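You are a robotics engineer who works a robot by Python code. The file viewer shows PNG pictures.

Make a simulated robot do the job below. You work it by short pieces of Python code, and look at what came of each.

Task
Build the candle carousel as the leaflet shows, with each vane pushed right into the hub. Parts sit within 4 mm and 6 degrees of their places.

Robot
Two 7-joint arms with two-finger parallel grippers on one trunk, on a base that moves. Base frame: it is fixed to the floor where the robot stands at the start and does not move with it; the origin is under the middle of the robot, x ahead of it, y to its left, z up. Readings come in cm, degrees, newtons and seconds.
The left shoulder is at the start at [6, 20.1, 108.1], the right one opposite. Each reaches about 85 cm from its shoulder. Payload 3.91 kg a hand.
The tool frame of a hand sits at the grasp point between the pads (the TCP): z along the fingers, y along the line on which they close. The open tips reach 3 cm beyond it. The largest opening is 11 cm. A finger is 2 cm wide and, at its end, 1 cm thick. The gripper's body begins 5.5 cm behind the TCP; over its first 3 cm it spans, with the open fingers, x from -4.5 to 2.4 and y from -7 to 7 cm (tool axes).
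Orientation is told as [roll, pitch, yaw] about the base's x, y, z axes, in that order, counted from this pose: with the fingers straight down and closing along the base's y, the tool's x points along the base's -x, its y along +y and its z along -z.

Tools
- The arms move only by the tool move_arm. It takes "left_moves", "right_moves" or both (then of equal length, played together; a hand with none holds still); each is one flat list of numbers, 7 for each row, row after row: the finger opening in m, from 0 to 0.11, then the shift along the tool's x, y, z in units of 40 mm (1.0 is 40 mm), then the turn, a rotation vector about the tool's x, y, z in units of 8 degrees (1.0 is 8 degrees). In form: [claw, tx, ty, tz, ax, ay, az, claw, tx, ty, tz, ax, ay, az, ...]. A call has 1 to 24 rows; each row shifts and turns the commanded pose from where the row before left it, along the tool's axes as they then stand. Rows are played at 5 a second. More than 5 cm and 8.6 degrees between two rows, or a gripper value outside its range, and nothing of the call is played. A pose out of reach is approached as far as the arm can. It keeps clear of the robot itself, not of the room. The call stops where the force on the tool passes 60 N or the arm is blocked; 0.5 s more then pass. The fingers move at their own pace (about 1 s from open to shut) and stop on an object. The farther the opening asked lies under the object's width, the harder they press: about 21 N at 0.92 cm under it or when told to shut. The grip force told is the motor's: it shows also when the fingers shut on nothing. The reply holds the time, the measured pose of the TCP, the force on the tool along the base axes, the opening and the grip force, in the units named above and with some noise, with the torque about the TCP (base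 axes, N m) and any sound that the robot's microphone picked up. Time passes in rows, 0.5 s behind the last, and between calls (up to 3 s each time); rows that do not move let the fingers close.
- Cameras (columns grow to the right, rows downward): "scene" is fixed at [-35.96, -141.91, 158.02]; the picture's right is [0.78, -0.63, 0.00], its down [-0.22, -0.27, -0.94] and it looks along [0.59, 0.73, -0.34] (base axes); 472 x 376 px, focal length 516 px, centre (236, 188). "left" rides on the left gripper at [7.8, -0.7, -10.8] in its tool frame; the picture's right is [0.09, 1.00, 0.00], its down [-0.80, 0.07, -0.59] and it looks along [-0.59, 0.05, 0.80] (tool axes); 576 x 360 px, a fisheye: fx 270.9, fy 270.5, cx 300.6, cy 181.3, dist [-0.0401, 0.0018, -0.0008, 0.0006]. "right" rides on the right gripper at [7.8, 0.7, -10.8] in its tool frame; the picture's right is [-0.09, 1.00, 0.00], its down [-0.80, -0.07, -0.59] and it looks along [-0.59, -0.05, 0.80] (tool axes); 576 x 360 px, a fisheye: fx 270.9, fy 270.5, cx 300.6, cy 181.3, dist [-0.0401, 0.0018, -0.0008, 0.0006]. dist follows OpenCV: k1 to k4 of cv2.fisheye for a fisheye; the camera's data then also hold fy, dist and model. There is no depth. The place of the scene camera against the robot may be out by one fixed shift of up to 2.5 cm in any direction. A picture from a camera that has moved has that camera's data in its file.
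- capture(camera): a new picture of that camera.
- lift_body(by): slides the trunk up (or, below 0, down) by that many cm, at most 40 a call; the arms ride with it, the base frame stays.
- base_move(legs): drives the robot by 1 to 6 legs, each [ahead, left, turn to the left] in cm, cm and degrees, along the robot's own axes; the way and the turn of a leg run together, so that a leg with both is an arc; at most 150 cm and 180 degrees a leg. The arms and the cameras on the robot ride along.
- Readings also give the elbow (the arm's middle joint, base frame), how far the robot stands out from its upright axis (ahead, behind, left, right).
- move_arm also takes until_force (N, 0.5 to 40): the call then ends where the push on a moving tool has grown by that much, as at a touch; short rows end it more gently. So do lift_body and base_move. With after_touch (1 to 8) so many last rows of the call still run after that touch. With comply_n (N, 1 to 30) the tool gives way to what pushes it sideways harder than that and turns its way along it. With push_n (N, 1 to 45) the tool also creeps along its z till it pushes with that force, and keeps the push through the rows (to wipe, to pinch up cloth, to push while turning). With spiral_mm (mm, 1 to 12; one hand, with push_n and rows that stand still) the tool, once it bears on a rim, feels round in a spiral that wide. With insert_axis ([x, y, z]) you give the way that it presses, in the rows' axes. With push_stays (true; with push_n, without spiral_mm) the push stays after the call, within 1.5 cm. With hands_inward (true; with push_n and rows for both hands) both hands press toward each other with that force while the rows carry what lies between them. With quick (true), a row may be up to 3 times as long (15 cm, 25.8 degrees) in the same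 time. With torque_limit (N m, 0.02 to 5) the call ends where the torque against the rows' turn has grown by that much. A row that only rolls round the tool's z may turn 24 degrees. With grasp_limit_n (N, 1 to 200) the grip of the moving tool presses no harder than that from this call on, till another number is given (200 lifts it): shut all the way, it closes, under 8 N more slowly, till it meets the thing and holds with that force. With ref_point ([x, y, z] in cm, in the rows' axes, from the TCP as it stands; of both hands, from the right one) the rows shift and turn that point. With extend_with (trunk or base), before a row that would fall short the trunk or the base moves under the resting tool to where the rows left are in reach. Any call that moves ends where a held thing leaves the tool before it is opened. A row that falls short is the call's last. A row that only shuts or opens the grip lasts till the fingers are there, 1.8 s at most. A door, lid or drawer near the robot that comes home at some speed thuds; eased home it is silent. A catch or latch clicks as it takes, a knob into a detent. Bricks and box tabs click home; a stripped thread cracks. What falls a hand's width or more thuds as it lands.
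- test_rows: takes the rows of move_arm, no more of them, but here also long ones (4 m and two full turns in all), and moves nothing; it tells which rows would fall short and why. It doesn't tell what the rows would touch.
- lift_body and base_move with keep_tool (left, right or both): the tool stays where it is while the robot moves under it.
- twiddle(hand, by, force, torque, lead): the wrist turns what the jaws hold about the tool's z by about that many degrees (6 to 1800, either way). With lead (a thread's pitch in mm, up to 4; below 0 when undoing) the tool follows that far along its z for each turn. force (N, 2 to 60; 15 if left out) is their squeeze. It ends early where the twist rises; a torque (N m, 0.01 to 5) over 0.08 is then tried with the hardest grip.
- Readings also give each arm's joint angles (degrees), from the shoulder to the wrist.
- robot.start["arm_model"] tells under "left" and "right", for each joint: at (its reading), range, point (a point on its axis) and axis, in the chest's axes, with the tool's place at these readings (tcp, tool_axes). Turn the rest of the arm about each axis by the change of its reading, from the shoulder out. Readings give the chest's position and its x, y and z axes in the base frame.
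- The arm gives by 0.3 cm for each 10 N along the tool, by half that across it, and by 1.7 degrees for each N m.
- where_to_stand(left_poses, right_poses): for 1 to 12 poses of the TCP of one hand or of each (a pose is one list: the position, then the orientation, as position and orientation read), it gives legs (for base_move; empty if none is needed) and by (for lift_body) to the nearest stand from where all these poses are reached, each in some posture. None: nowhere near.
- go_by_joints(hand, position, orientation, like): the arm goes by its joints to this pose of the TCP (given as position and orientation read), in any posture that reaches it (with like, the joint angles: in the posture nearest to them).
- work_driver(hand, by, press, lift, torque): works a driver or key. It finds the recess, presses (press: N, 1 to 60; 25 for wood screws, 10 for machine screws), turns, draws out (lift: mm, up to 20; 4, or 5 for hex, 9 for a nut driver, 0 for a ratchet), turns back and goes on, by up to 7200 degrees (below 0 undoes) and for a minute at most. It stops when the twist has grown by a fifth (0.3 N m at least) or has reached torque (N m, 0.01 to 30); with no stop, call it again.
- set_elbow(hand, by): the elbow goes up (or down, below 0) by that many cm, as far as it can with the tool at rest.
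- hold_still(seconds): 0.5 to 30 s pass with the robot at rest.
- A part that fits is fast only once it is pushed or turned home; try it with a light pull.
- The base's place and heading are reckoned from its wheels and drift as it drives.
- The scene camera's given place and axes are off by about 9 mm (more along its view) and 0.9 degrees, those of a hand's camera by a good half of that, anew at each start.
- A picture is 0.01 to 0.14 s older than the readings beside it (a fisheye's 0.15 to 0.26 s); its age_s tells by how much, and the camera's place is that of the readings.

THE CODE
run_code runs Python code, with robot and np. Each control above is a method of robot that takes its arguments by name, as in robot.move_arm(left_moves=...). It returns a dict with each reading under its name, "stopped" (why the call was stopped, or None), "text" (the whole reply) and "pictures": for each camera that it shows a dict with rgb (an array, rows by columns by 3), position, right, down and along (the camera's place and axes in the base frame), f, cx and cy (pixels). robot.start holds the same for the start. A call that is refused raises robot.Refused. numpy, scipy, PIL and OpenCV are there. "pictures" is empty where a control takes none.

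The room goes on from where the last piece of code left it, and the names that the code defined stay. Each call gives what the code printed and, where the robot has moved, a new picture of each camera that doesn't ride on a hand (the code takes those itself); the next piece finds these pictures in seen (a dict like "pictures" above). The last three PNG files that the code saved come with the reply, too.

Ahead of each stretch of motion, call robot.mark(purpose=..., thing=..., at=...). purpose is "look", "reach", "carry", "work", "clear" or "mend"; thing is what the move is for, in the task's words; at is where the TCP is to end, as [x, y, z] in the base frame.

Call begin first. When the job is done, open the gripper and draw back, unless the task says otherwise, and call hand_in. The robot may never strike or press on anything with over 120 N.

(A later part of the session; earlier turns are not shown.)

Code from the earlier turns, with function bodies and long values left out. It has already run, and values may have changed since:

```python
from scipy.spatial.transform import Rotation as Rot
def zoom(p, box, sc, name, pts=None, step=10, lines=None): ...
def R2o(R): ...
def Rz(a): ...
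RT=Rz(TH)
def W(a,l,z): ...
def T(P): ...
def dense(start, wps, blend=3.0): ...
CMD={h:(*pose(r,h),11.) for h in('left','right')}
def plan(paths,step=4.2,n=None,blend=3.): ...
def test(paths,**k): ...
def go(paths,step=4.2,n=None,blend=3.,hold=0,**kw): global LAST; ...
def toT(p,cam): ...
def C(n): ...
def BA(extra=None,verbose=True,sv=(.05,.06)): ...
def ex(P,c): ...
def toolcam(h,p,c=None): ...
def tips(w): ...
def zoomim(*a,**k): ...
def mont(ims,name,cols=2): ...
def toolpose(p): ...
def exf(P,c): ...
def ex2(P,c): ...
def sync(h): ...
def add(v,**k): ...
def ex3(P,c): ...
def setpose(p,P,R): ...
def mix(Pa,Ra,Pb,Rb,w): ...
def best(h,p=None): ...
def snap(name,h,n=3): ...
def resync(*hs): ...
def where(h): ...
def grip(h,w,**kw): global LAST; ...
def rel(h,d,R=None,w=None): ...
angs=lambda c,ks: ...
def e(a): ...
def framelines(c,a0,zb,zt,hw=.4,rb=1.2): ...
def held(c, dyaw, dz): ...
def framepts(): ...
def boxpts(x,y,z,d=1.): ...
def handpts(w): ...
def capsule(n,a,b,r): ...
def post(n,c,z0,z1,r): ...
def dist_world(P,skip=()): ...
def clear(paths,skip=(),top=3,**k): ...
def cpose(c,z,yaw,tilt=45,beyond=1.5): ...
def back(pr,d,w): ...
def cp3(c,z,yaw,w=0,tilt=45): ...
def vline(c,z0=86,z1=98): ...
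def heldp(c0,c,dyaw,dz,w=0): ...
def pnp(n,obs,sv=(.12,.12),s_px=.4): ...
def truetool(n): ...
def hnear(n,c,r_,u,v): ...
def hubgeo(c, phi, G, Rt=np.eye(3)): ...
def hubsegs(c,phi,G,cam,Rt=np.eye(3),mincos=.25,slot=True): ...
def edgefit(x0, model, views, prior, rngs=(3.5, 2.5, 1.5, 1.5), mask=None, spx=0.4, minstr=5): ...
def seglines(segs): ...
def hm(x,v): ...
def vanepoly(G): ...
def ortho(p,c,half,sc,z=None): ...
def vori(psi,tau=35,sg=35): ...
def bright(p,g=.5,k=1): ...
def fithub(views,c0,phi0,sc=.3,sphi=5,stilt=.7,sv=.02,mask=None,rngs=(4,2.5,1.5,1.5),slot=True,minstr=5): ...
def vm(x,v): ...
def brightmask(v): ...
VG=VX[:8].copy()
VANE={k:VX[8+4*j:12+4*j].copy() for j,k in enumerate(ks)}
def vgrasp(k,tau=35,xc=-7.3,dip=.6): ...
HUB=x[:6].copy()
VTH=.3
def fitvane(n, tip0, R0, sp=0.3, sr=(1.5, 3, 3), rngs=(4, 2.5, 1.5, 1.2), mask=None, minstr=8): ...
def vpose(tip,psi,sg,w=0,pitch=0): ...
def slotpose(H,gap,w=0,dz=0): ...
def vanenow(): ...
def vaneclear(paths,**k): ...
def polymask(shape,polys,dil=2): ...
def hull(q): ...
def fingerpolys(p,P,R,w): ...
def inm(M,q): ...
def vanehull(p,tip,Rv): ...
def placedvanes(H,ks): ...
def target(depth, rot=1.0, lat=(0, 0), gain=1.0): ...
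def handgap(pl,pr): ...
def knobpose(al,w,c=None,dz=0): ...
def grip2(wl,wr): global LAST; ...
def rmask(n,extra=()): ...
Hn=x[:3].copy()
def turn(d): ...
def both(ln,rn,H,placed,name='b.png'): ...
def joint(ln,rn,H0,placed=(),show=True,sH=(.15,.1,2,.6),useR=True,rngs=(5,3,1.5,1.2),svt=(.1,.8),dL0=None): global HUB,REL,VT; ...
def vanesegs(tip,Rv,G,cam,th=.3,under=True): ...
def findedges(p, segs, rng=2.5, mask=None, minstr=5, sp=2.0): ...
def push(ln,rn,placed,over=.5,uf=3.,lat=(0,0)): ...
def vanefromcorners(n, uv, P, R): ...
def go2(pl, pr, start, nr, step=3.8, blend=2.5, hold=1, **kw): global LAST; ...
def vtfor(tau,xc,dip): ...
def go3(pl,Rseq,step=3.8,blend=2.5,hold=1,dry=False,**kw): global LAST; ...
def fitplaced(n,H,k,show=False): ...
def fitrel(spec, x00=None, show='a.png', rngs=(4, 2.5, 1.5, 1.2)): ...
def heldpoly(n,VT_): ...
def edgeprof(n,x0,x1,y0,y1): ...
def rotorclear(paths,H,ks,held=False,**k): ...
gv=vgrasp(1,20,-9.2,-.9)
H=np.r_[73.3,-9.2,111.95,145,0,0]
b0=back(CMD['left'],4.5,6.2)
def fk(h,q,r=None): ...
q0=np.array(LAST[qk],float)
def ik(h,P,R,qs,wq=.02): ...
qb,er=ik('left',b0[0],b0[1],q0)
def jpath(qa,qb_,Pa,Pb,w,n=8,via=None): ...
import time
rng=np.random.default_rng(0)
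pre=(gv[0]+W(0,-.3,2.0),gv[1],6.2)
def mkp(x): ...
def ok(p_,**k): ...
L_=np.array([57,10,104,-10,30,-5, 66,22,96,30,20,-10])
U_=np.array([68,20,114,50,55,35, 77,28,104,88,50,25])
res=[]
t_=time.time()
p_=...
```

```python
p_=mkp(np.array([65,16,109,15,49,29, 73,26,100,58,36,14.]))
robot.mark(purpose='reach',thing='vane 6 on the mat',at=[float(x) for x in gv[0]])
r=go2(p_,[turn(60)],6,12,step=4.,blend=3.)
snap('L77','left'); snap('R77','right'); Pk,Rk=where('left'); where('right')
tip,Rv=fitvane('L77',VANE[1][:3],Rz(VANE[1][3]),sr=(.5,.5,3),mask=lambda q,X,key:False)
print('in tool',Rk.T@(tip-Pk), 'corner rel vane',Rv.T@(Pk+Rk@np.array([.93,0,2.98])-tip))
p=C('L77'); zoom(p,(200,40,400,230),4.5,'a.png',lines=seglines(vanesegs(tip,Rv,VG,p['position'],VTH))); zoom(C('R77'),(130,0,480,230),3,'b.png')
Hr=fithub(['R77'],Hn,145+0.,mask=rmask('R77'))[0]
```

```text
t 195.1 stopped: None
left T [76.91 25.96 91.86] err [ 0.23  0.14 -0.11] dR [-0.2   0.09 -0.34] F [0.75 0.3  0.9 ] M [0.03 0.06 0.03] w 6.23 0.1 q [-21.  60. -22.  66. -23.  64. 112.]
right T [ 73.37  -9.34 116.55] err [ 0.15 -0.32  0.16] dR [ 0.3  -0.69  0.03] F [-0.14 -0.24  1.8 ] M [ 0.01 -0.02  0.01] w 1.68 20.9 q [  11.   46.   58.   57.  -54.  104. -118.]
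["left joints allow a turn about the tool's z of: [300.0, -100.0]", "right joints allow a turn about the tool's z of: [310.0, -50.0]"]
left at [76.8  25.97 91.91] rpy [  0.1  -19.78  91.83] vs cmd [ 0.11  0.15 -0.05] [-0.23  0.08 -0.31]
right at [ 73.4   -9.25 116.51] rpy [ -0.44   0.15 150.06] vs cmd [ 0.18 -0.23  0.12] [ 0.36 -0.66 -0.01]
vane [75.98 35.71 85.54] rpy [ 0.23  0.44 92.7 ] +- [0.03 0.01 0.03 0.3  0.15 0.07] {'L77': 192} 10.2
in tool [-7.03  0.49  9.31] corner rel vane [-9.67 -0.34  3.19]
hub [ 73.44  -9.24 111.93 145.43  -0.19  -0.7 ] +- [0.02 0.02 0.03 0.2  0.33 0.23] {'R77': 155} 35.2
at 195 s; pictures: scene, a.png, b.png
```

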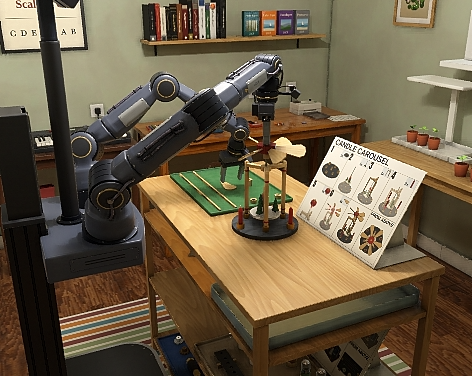

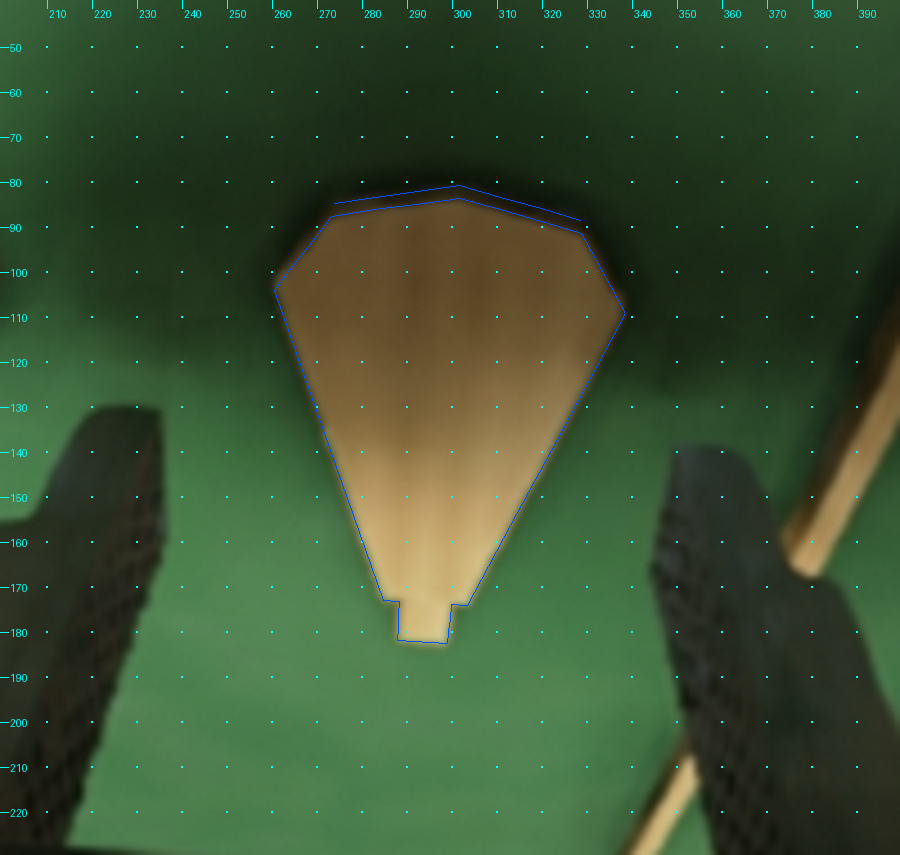

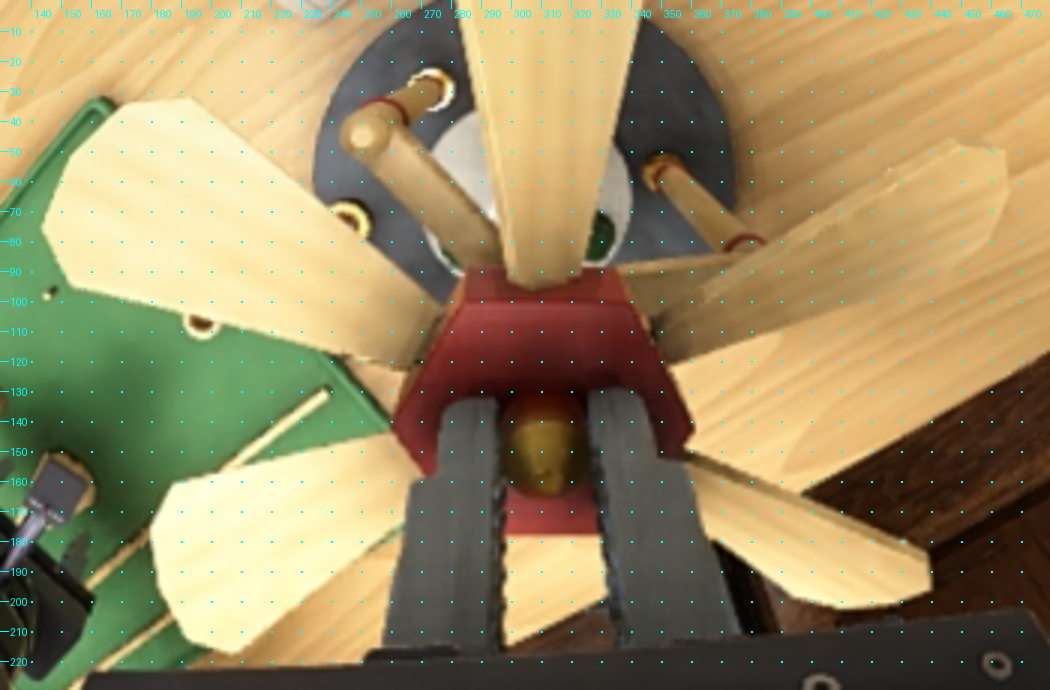

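```python
c0=Pk+Rk@np.array([.93,0,2.98]); d=Rv@np.array([.35,.34,0]); d[2]=86.45-c0[2]
Rn=Rz(.8)@CMD['left'][1]; tg=rel('left',d,Rn,5.9)
robot.mark(purpose='reach',thing='vane 6 on the mat',at=[float(x) for x in tg[0]])
r=go({'left':[tg]},n=3,hold=1)
snap('L78','left'); Pk,Rk=where('left')
tip,Rv=fitvane('L78',tip+[0,-.1,.15],Rz(92.7),sr=(.4,.3,3),mask=lambda q,X,key:False)
print('in tool',Rk.T@(tip-Pk), 'corner rel vane',Rv.T@(Pk+Rk@np.array([.93,0,2.98])-tip))
p=C('L78'); zoom(p,(200,60,400,230),5,'a.png',lines=seglines(vanesegs(tip,Rv,VG,p['position'],VTH)))
```

```text
t 196.2 stopped: None
left T [76.58 26.32 89.61] err [ 0.25  0.17 -0.01] dR [-0.2   0.08 -0.24] F [-0.49  0.29  1.2 ] M [-0.02  0.03 -0.01] w 5.95 0.1 q [-20.  62. -22.  68. -23.  61. 113.]
["left joints allow a turn about the tool's z of: [300.0, -100.0]"]
left at [76.48 26.35 89.67] rpy [  0.05 -19.79  92.7 ] vs cmd [0.16 0.2  0.05] [-0.21  0.03 -0.26]
vane [76.21 35.85 85.92] rpy [ 0.02 -0.25 92.02] +- [0.02 0.   0.02 0.22 0.12 0.06] {'L78': 197} 11.0
in tool [-7.67 -0.18  6.75] corner rel vane [-9.36  0.06  0.68]
at 196 s; pictures: scene, a.png
```

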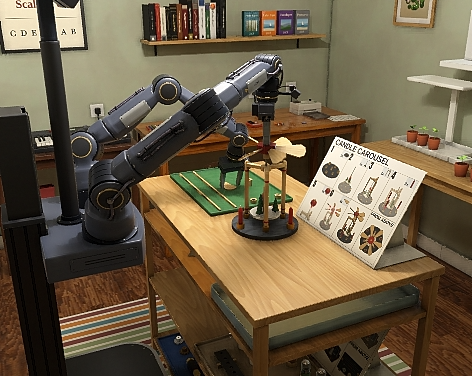

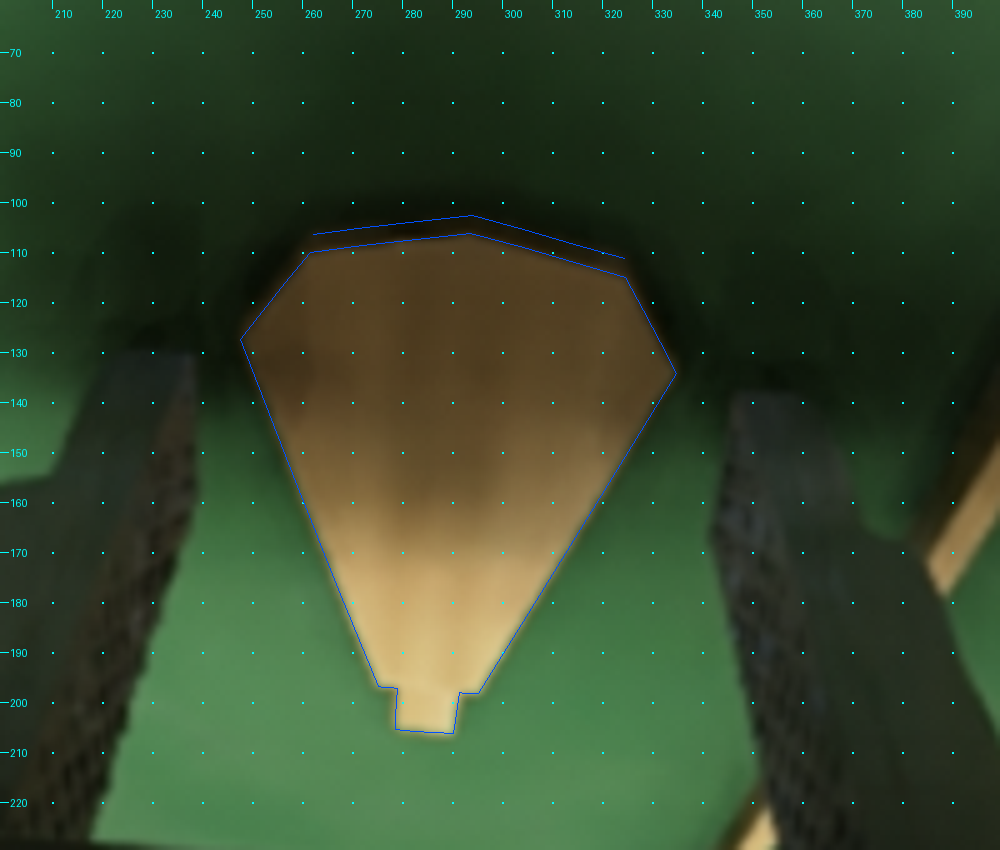

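```python
R1=Rz(-.4)@CMD['left'][1]; dl=Rv@np.array([.16,-.03,0])
robot.mark(purpose='reach',thing='vane 6 on the mat',at=[float(x) for x in rel('left',dl+[0,0,-.85])[0]])
r=go({'left':[rel('left',dl+[0,0,-.4],R1),rel('left',dl+[0,0,-1.35],R1)]},step=.19,blend=.05,until_force=2.5)
snap('L79','left'); Pk,Rk=where('left')
tip,Rv=fitvane('L79',tip,Rz(92.1),sr=(.4,.3,3),mask=lambda q,X,key:False)
print('in tool',Rk.T@(tip-Pk), 'corner rel vane',Rv.T@(Pk+Rk@np.array([.93,0,2.98])-tip))
p=C('L79'); zoom(bright(p,.7),(200,60,400,230),5,'a.png',lines=seglines(vanesegs(tip,Rv,VG,p['position'],VTH)))
```

```text
t 198.1 stopped: stopped in row 7 (left hand): the force on the tool changed by as much as was asked; the commanded pose now lies on the row's line, as far along as the tool got
left T [76.57 26.56 88.97] err [0.22 0.24 0.7 ] dR [-0.2   0.08  0.16] F [0.04 0.63 2.1 ] M [ 0.01 -0.01 -0.01] w 5.95 0.0 q [-20.  63. -22.  68. -23.  60. 113.]
["left joints allow a turn about the tool's z of: [300.0, -100.0]", "stopped in row 7 (left hand): the force on the tool changed by as much as was asked; the commanded pose now lies on the row's line, as far along as the tool got"]
left at [76.52 26.47 89.07] rpy [  0.09 -19.75  92.68] vs cmd [-0.05 -0.09  0.1 ] [-0.05 -0.01 -0.02]
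vane [76.14 35.79 85.98] rpy [ 0.14 -0.2  92.  ] +- [0.02 0.01 0.02 0.22 0.11 0.06] {'L79': 208} 12.6
in tool [-7.73 -0.06  6.06] corner rel vane [-9.2  -0.05  0.01]
at 198 s; pictures: scene, a.png
```

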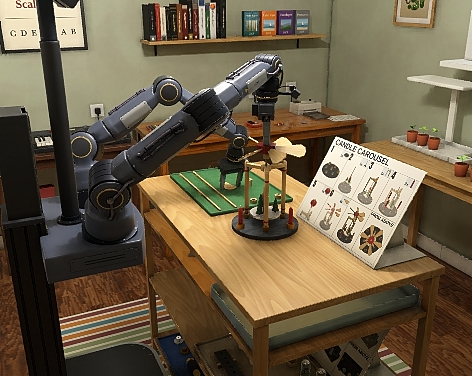

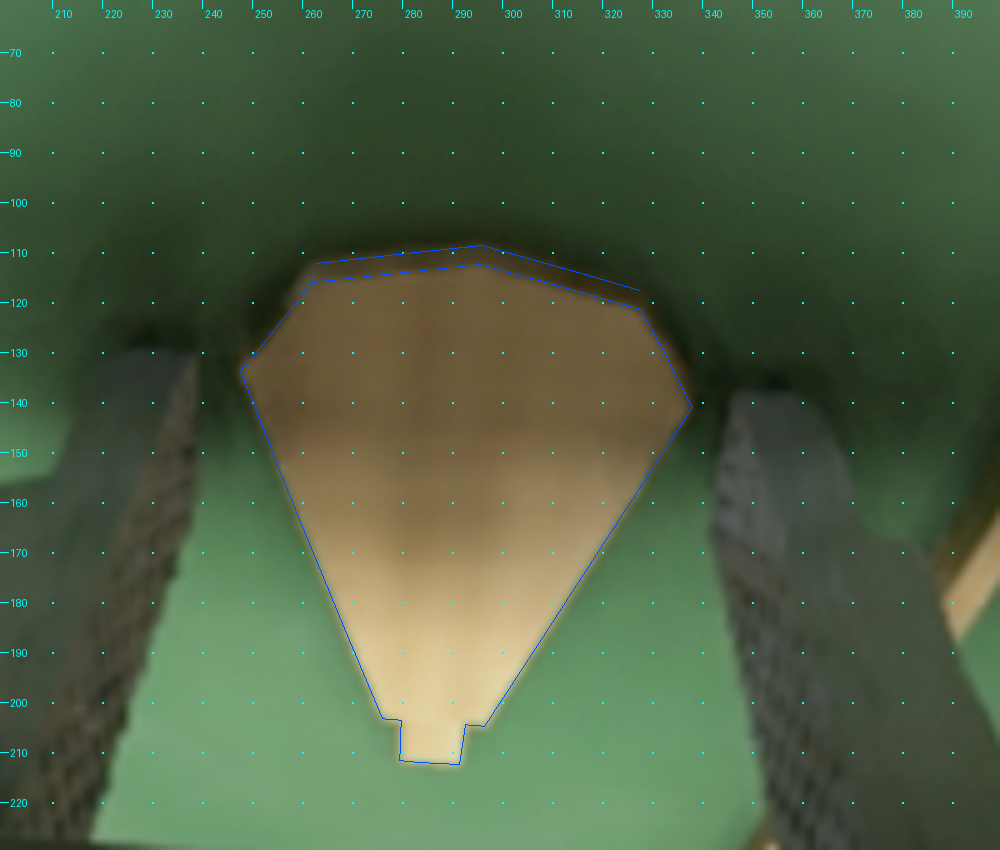

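```python
grip('left',0)
snap('L80','left'); Pk,Rk=where('left')
tip,Rv=fitvane('L80',tip,Rv,sr=(1.5,2,3),mask=lambda q,X,key:-9.6<(Rv.T@(X-tip))[0]<-8.2)
VT=(Rk.T@(tip-Pk),Rk.T@Rv); print(VT[0],Rot.from_matrix(VT[1]).as_rotvec(degrees=True),'corner rel vane',Rv.T@(Pk+Rk@np.array([.93,0,2.98])-tip))
p=C('L80'); zoom(bright(p,.7),(200,60,400,230),5,'a.png',lines=seglines(vanesegs(tip,Rv,VG,p['position'],VTH)))
H=np.r_[73.42,-9.24,111.93,145.3,0,0]; t0=tip
pc=[vpose(t0+[0,0,4],92,0),vpose([75,29,101],45,10),vpose([68,10,111],-10,25),vpose([65.3,-2.3,112.6],-33,34),slotpose(H,4,dz=.1),slotpose(H,1.3,dz=.1)]
clear({'left':pc},step=3.8,blend=2.5); vaneclear({'left':pc},step=3.8,blend=2.5); rotorclear({'left':pc},H,[1,2,3,4,5],held=True,step=3.8,blend=2.5); test({'left':pc},step=3.8,blend=2.5)
print([T(p_[0]).round() for p_ in pc])
```

```text
t 199.2 stopped: None
left T [76.55 26.59 88.98] err [-0.02  0.04  0.01] dR [ 0.   0.  -0.2] F [-0.39  0.31  2.2 ] M [ 0.    0.   -0.01] w 4.85 21.0 q [-20.  63. -22.  68. -23.  60. 113.]
["left joints allow a turn about the tool's z of: [300.0, -100.0]"]
left at [76.39 26.54 89.07] rpy [  0.11 -19.82  92.49] vs cmd [-0.17 -0.02  0.1 ] [ 0.02  0.01 -0.21]
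vane [75.96 35.86 85.98] rpy [ 0.02 -0.18 92.53] +- [0.03 0.01 0.02 0.27 0.12 0.06] {'L80': 193} 9.6
[-7.73  0.02  6.07] [  -0.02 -160.36   -0.11] corner rel vane [-9.2  -0.02  0.  ]
left [((1.0, 0), ('finger', 'floor')), ((4.9, 0), ('finger', 'stand')), ((6.2, 0), ('body', 'stand'))]
hand-hand 5.9 rows 25
vane [((1.0, 0), 'floor'), ((1.2, 24), 'hub'), ((3.7, 24), 'rod'), ((4.3, 0), 'stand')]
to placed vanes [(10.9, 32.9), (11.1, 31.1), (10.9, 29.5), (9.6, 28.1), (9.2, 26.7), (9.8, 25.3), (11.2, 24.0), (12.5, 22.7), (13.2, 21.6), (13.2, 20.3), (13.0, 18.8), (13.1, 17.6), (13.4, 16.6), (13.5, 15.7), (13.7, 14.4), (13.3, 12.6), (13.3, 10.7), (13.7, 8.9), (13.6, 7.2), (13.3, 6.1), (12.8, 6.0), (11.6, 6.5), (8.1, 5.0), (6.0, 3.5), (5.3, 2.8)]
25 every row is in reach
[array([76., 27., 93.]), array([ 68.,  23., 104.]), array([ 59.,  13., 114.]), array([ 58.,   4., 115.]), array([ 61.,   1., 115.]), array([ 63.,  -0., 115.])]
at 199 s; pictures: scene, a.png
```

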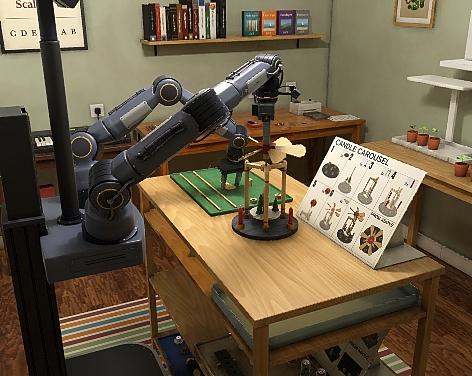

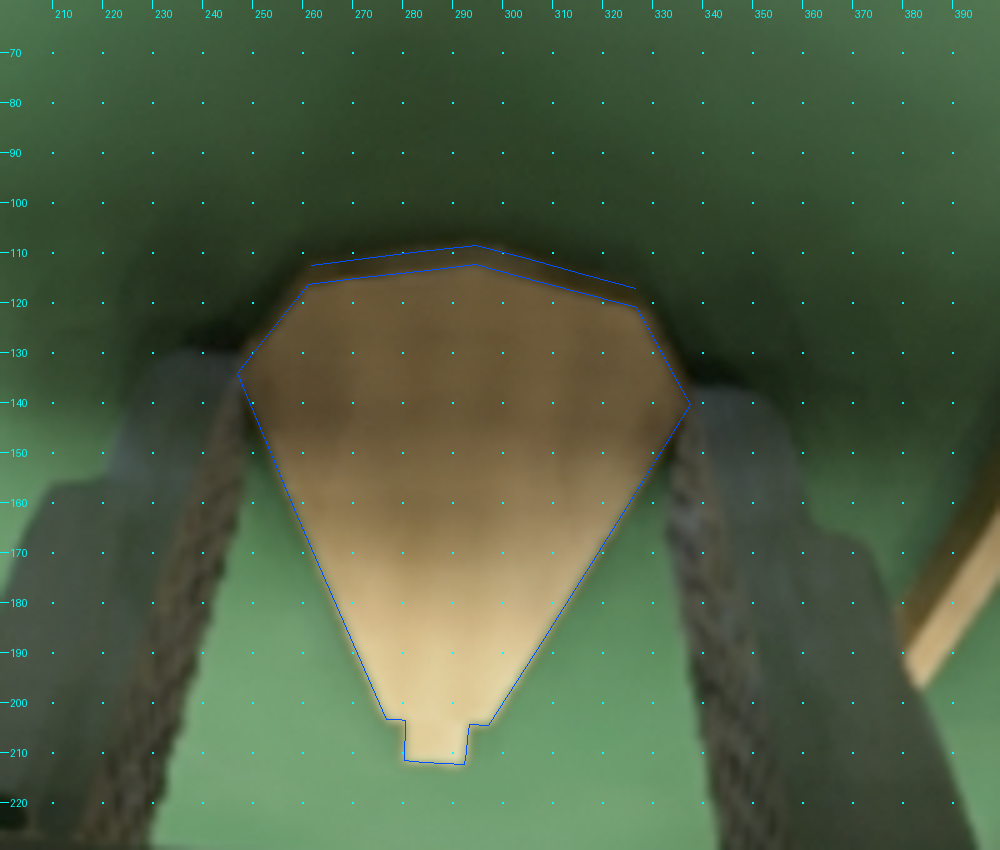

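```python
tg=rel('left',[0,0,2.5])
robot.mark(purpose='carry',thing='vane 6',at=[float(x) for x in pc[-1][0]])
r=go({'left':[tg]},n=3,hold=1)
snap('L81','left'); Pk,Rk=where('left')
t1,R1=Pk+Rk@VT[0],Rk@VT[1]
tip,Rv=fitvane('L81',t1,R1,sr=(1.5,3,3),mask=lambda q,X,key:-9.6<(R1.T@(X-t1))[0]<-8.2)
VT=(Rk.T@(tip-Pk),Rk.T@Rv); print(VT[0],Rot.from_matrix(VT[1]).as_rotvec(degrees=True),'corner rel vane',Rv.T@(Pk+Rk@np.array([.93,0,2.98])-tip))
p=C('L81'); zoom(bright(p,.7),(200,60,400,230),5,'a.png',lines=seglines(vanesegs(tip,Rv,VG,p['position'],VTH)))
pc=[vpose(tip+[-.3,-.5,3],88,0),vpose([75,29,101],45,10),vpose([68.5,9,111],-10,25),vpose([66,-2.8,112.5],-33,34),slotpose(H,4,dz=.1),slotpose(H,1.3,dz=.1)]
clear({'left':pc},step=3.8,blend=2.5); rotorclear({'left':pc},H,[1,2,3,4,5],held=True,step=3.8,blend=2.5); test({'left':pc},step=3.8,blend=2.5)
```

```text
t 200.1 stopped: None
left T [76.57 26.59 91.43] err [ 0.    0.03 -0.04] dR [-0.   0.  -0.3] F [-0.05  0.61  0.1 ] M [ 0.02 -0.    0.02] w 4.85 20.4 q [-20.  60. -22.  68. -23.  63. 112.]
["left joints allow a turn about the tool's z of: [300.0, -100.0]"]
left at [76.48 26.56 91.51] rpy [  0.1  -19.81  92.44] vs cmd [-0.09  0.    0.04] [ 0.01  0.   -0.26]
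vane [76.05 35.83 88.45] rpy [ 0.   -0.32 92.5 ] +- [0.03 0.01 0.03 0.38 0.14 0.09] {'L81': 171} 6.6
[-7.69  0.02  6.03] [  -0.06 -160.5    -0.13] corner rel vane [-9.15 -0.02 -0.  ]
left [((3.4, 0), ('finger', 'floor')), ((5.7, 0), ('finger', 'stand')), ((6.3, 23), ('finger', 'legsL'))]
hand-hand 5.9 rows 24
to placed vanes [(10.9, 31.0), (10.8, 29.4), (9.4, 28.0), (8.9, 26.6), (9.5, 25.3), (10.8, 24.0), (12.4, 22.8), (13.1, 21.8), (13.2, 20.5), (12.8, 19.0), (12.8, 17.6), (12.9, 16.4), (12.9, 15.4), (13.0, 14.1), (12.5, 12.3), (12.4, 10.2), (12.7, 8.3), (12.7, 6.6), (12.5, 5.5), (12.1, 5.3), (11.2, 6.0), (8.1, 5.0), (5.9, 3.5), (5.3, 2.8)]
24 every row is in reach
at 200 s; pictures: scene, a.png
```

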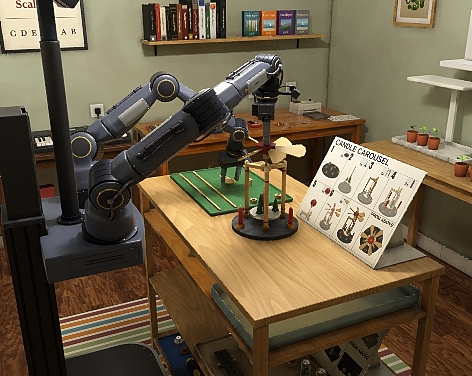

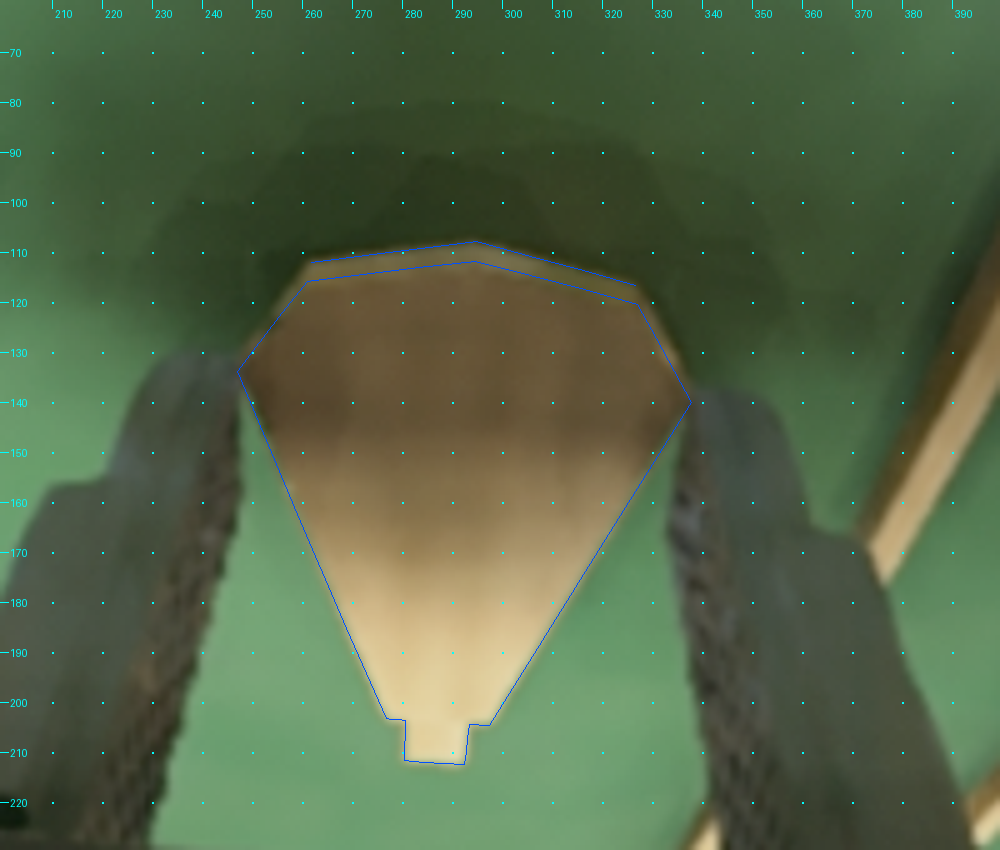

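```python
pc[-1]=slotpose(H,1.5,dz=.1)
r=go({'left':pc},n=23,blend=2.5,hold=1)
snap('L82','left'); snap('R82','right'); where('left')
joint('L82','R82',H,[1,2,3,4,5],svt=(.08,.8))
zoom(C('L82'),(130,20,470,240),4,'b.png')
```

```text
t 205.1 stopped: None
left T [ 63.04  -0.15 114.39] err [-0.24 -0.08 -0.2 ] dR [ 0.39  0.15 -0.45] F [ 0.05 -0.19  0.5 ] M [-0.01 -0.04  0.  ] w 4.85 20.9 q [-16.  32.  17.  85.  10.  58.  -4.]
["left joints allow a turn about the tool's z of: [210.0, -200.0]"]
left at [ 62.95  -0.11 114.45] rpy [-36.12 -15.61 -23.81] vs cmd [-0.33 -0.04 -0.15] [ 0.46  0.12 -0.43]
hub [ 73.42  -9.27 111.91 145.68   0.26  -0.74] | tip in slot frame (in, left, up) [-2.18 -0.01 -0.13] roll/pitch/yaw [0.35 1.45 0.09] | dVT [-0.03 -0.04  0.04  0.65  0.31  0.24] dL [-0.22  0.3  -0.04  0.05  0.01  0.04] {'L82': 225, 'R82': 226} 50.3
at 205 s; pictures: scene, a.png, b.png
```

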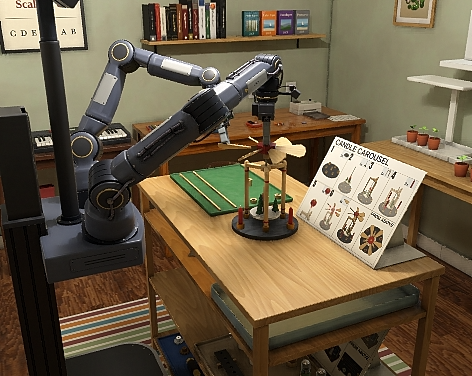

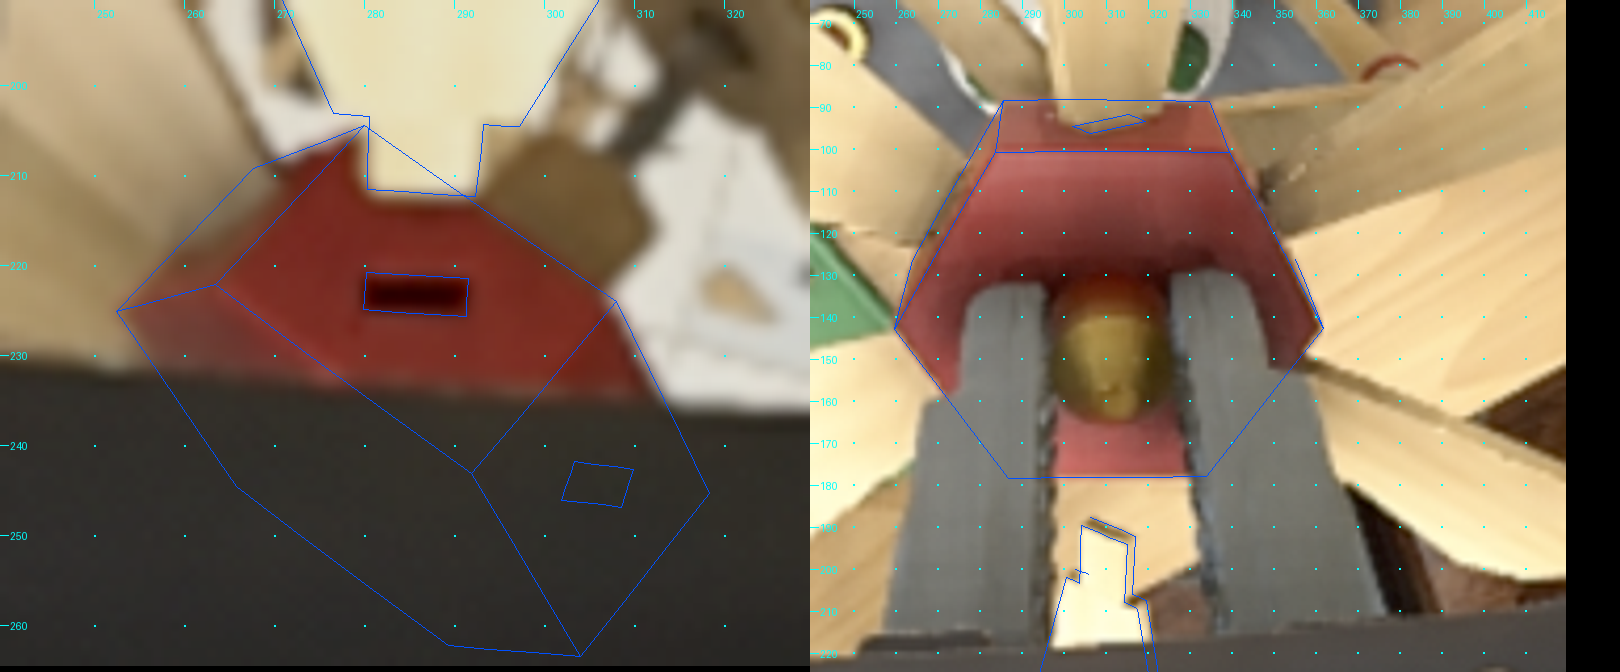

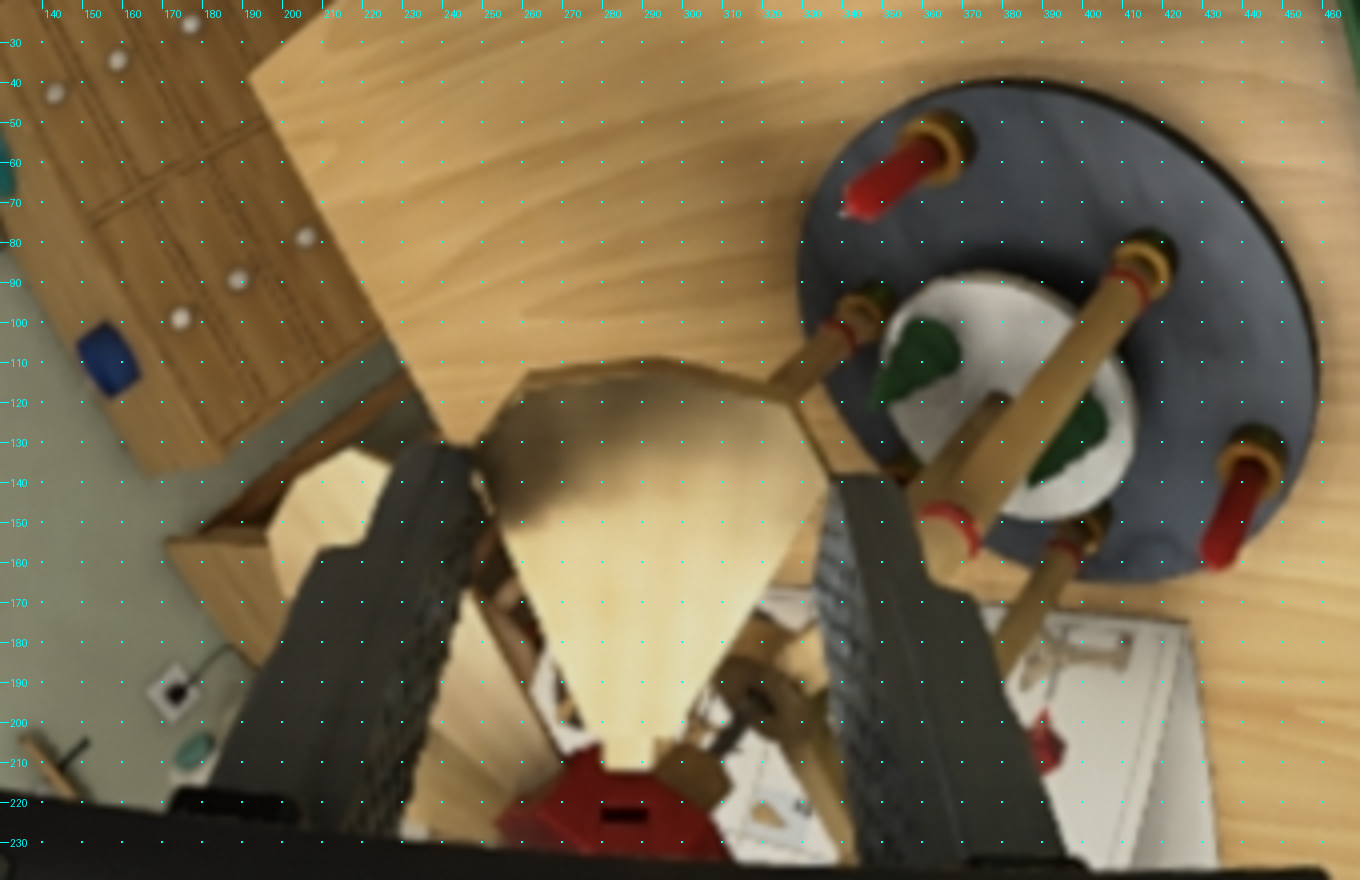

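```python
tg=target(-.6,rot=.8)
print(handgap(target(1.5,rot=.8),CMD['right']))
robot.mark(purpose='carry',thing='vane 6',at=[float(x) for x in tg[0]])
r=go({'left':[tg]},n=3,hold=1)
snap('L83','left'); snap('R83','right'); where('left')
joint('L83','R83',np.r_[HUB[:4],0,0],[1,2,3,4,5],dL0=REL['dL'],svt=(.06,.6))
```

```text
2.6217691502976987
t 206.2 stopped: None
left T [ 64.43  -0.92 114.35] err [-0.1   0.   -0.19] dR [ 0.21 -0.28 -0.08] F [ 0.03 -0.1  -0.8 ] M [-0.01 -0.01 -0.02] w 4.85 20.6 q [-17.  34.  17.  82.  10.  56.  -4.]
["left joints allow a turn about the tool's z of: [210.0, -200.0]"]
left at [ 64.32  -0.93 114.45] rpy [-36.72 -16.95 -22.67] vs cmd [-0.22 -0.01 -0.09] [ 0.21 -0.23 -0.05]
hub [ 73.43  -9.24 111.92 145.43  -0.57  -0.64] | tip in slot frame (in, left, up) [-0.3  -0.07  0.1 ] roll/pitch/yaw [ 0.8  -0.15  0.51] | dVT [ 0.01  0.   -0.01  0.07 -0.06 -0.06] dL [-0.14  0.12 -0.07  0.01  0.09  0.08] {'L83': 219, 'R83': 191} 47.2
at 206 s; pictures: scene, a.png
```

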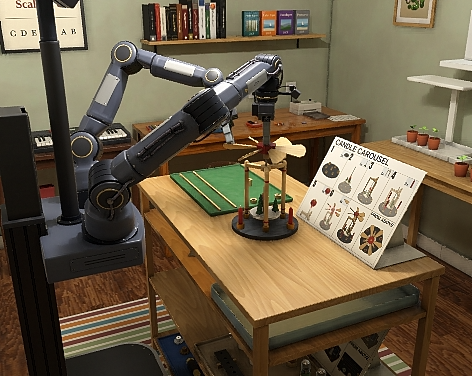

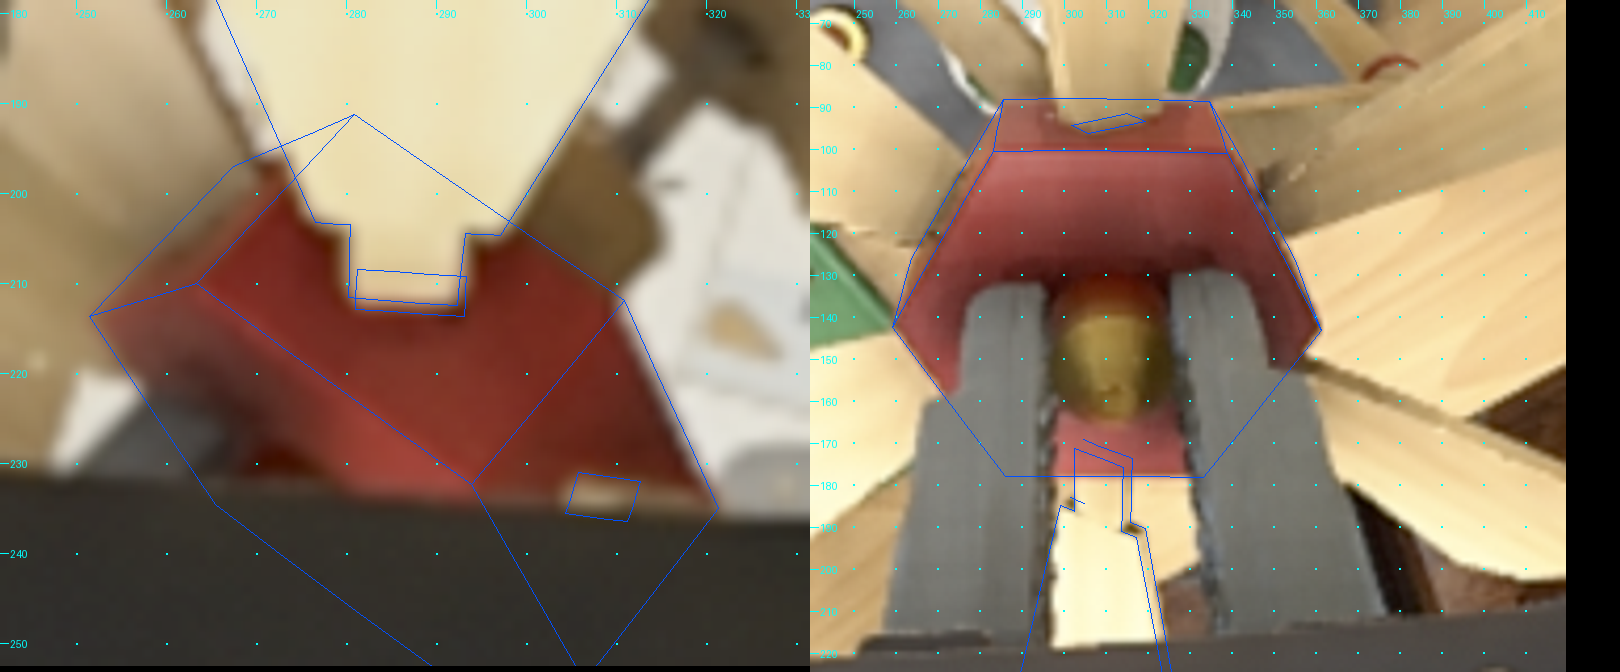

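```python
robot.mark(purpose='work',thing='vane 6 into the hub',at=[float(x) for x in target(1.4,rot=0)[0]])
HUB[4:]=0
push('L84','R84',[1,2,3,4,5],over=.25,uf=2.5)
```

```text
t 208.4 stopped: stopped in row 9 (left hand): the force on the tool changed by as much as was asked; the commanded pose now lies on the row's line, as far along as the tool got
left T [ 65.75  -2.13 114.37] err [-0.39 -0.1  -0.08] dR [ 0.21 -0.28 -0.08] F [-0.53  0.07  0.  ] M [0.01 0.02 0.  ] w 4.84 21.3 q [-18.  37.  16.  78.  10.  57.  -3.]
["left joints allow a turn about the tool's z of: [210.0, -200.0]", "stopped in row 9 (left hand): the force on the tool changed by as much as was asked; the commanded pose now lies on the row's line, as far along as the tool got"]
depth by travel 1.5282199796546134 right F [0.  0.  1.5]
hub [ 73.44  -9.3  111.92 145.38   0.12  -1.74] | tip in slot frame (in, left, up) [ 1.67 -0.08 -0.05] roll/pitch/yaw [ 0.19 -0.21  0.12] | dVT [ 0.05 -0.   -0.08  0.54 -0.55 -0.8 ] dL [ 0.07  0.18 -0.15  0.05  0.11  0.08] {'L84': 167, 'R84': 109} 43.2
at 208 s; pictures: scene, a.png, b.png
```

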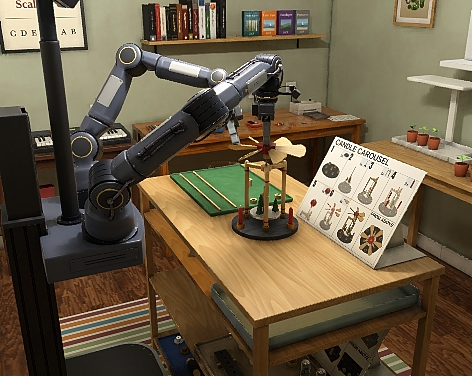

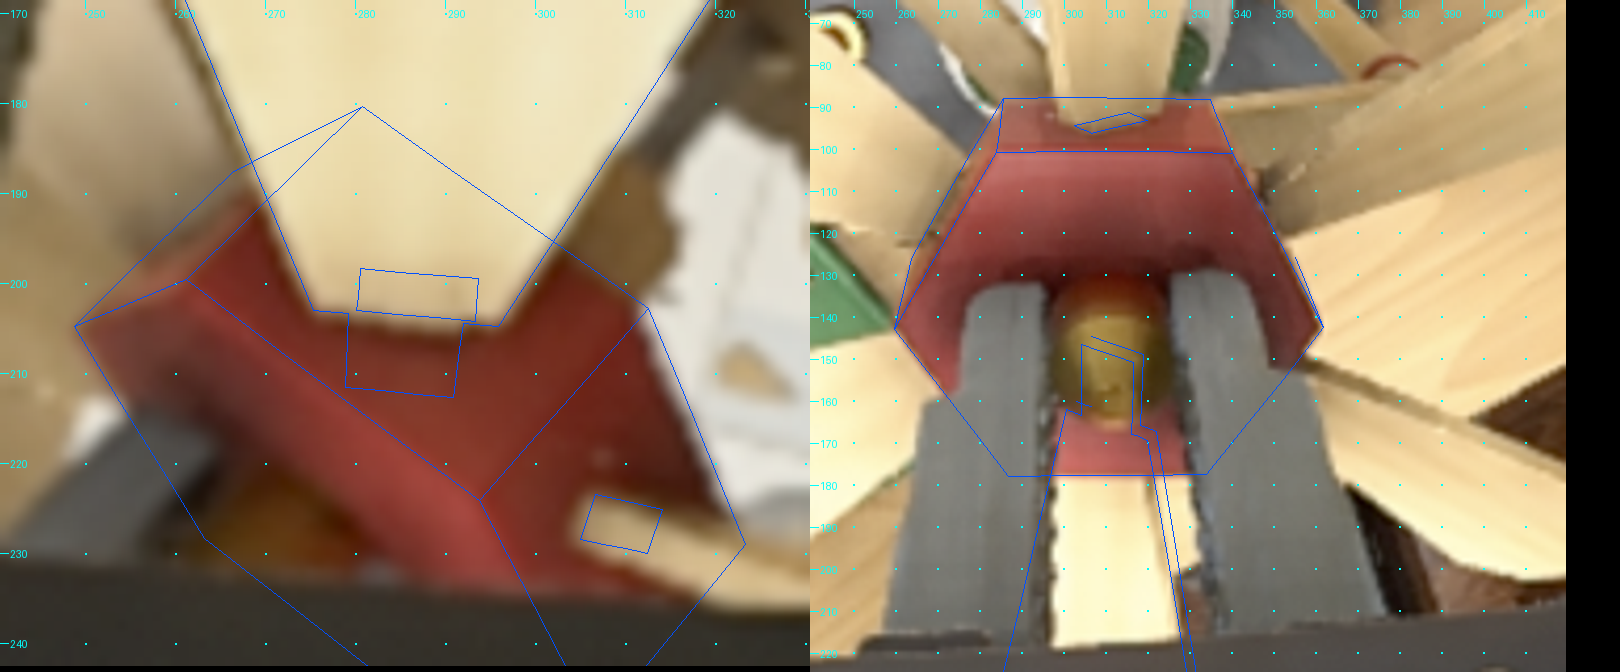

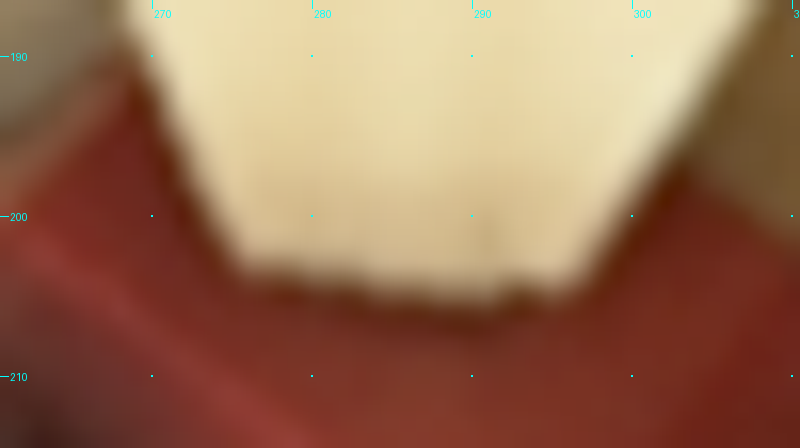

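```python
def bump(n,x0,x1,y0,y1):
    y=edgeprof(n,x0,x1,y0,y1); xs=np.arange(len(y)); s=np.r_[1:3,len(y)-3:len(y)-1]; d=y-np.polyval(np.polyfit(xs[s],y[s],1),xs); print(n,d.round(1),d[6:-6].mean().round(2))
bump('L84',276,296,198,211)
tg=rel('left',REL['Rs'][:,0]*.14)
robot.mark(purpose='work',thing='vane 6 into the hub',at=[float(x) for x in tg[0]])
P0,_=best('left')
r=go({'left':[tg]},n=1,hold=2)
P1,_=where('left'); print((P1-P0)@REL['Rs'],T(r['right_force']))
snap('L85','left'); snap('R85','right'); bump('L85',276,296,198,211)
zoom(bright(C('L85'),.8),(220,100,360,240),7,'a.png')
```

```text
L84 [-0.2  0.  -0.   0.   0.3  0.2  0.2  0.3  0.5  0.6  0.6  0.6  0.7  0.7  0.6  0.6  0.1 -0.1 -0.   0.  -0.5] 0.52
t 209.1 stopped: None
left T [ 65.86  -2.15 114.27] err [-0.01  0.06 -0.1 ] dR [ 0.04  0.09 -0.  ] F [-1.81  1.8  -0.1 ] M [0.04 0.05 0.  ] w 4.84 20.7 q [-18.  37.  16.  78.   9.  58.  -3.]
["left joints allow a turn about the tool's z of: [210.0, -200.0]"]
left at [ 65.83  -2.1  114.36] rpy [-36.74 -16.82 -22.67] vs cmd [-0.04  0.11 -0.02] [0.03 0.19 0.02]
[0.07 0.12 0.02] [ 1.08 -1.78  1.3 ]
L85 [-0.4 -0.1  0.1  0.1  0.3  0.5  0.4  0.3  0.4  0.5  0.6  0.5  0.5  0.4  0.4  0.2 -0.1 -0.1  0.  -0.  -0.7] 0.46
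at 209 s; pictures: scene, a.png
```

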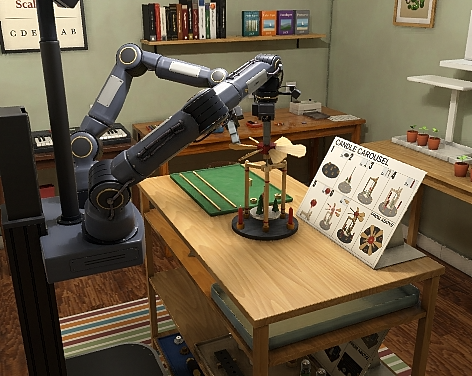

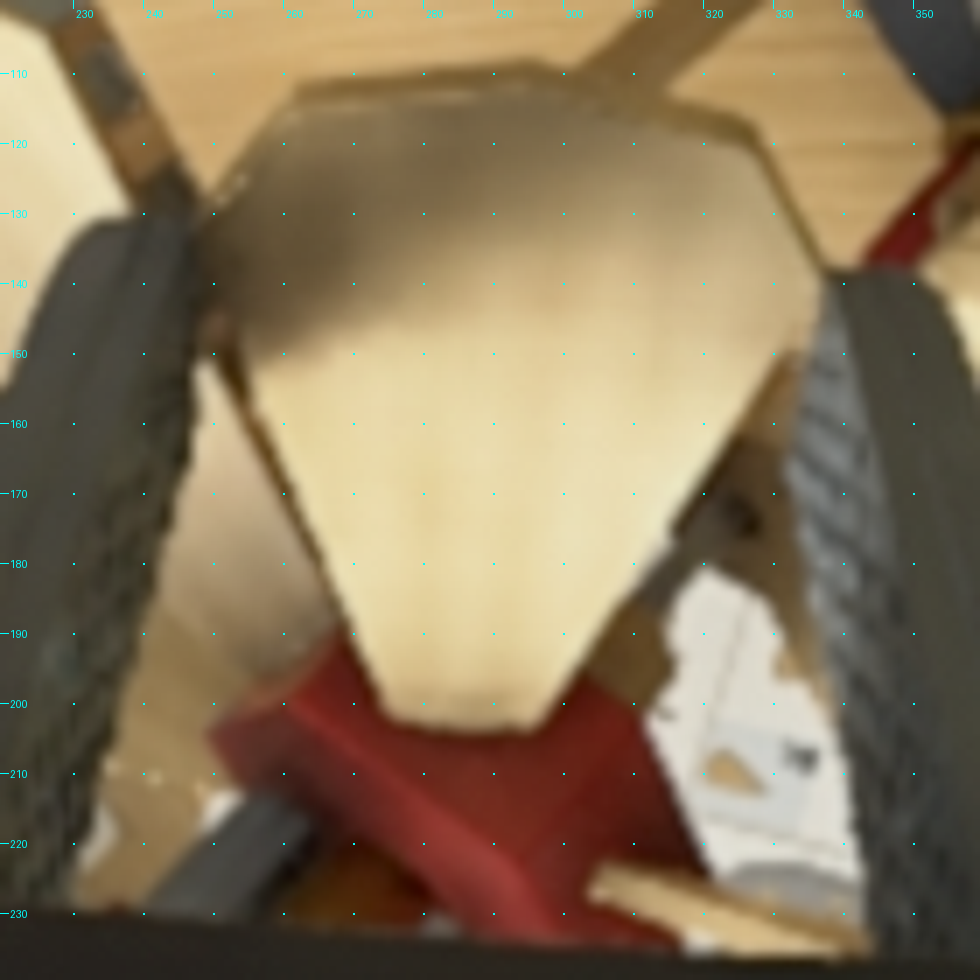

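```python
robot.mark(purpose='clear',thing='vane 6',at=[float(x) for x in CMD['left'][0]])
r=go({'left':[rel('left',[0,0,0],w=6.4)]},n=1,hold=1)
snap('L86','left'); snap('R86','right')
b0=back(CMD['left'],2.5,6.4); b0=(b0[0]+W(-.8,.6,0),b0[1],6.4)
po=[b0,(W(56,6,124),vori(-38,22,15),6.4)]
H=np.r_[73.43,-9.27,111.92,145.4,0,0]
clear({'left':po},step=3.5,blend=2.); rotorclear({'left':po},H,[0,1,2,3,4,5],step=3.5,blend=2.); test({'left':po},step=3.5,blend=2.)
zoom(bright(C('L86'),.8),(200,80,380,240),6,'a.png')
```

```text
t 210.1 stopped: None
left T [ 65.89  -2.16 114.23] err [ 0.03  0.04 -0.14] dR [ 0.12  0.28 -0.1 ] F [0.7  0.08 0.3 ] M [-0.01  0.02  0.01] w 6.37 0.1 q [-18.  37.  16.  78.   9.  58.  -3.]
["left joints allow a turn about the tool's z of: [210.0, -200.0]"]
left [((4.2, 0), ('finger', 'legsL')), ((5.0, 0), ('finger', 'armsL')), ((6.2, 0), ('finger', 'hub'))]
hand-hand 3.5 rows 7
to placed vanes [(0.8, 99.0), (2.6, 99.0), (5.0, 99.0), (7.6, 99.0), (10.6, 99.0), (12.6, 99.0), (13.3, 99.0)]
7 every row is in reach
at 210 s; pictures: scene, a.png
```

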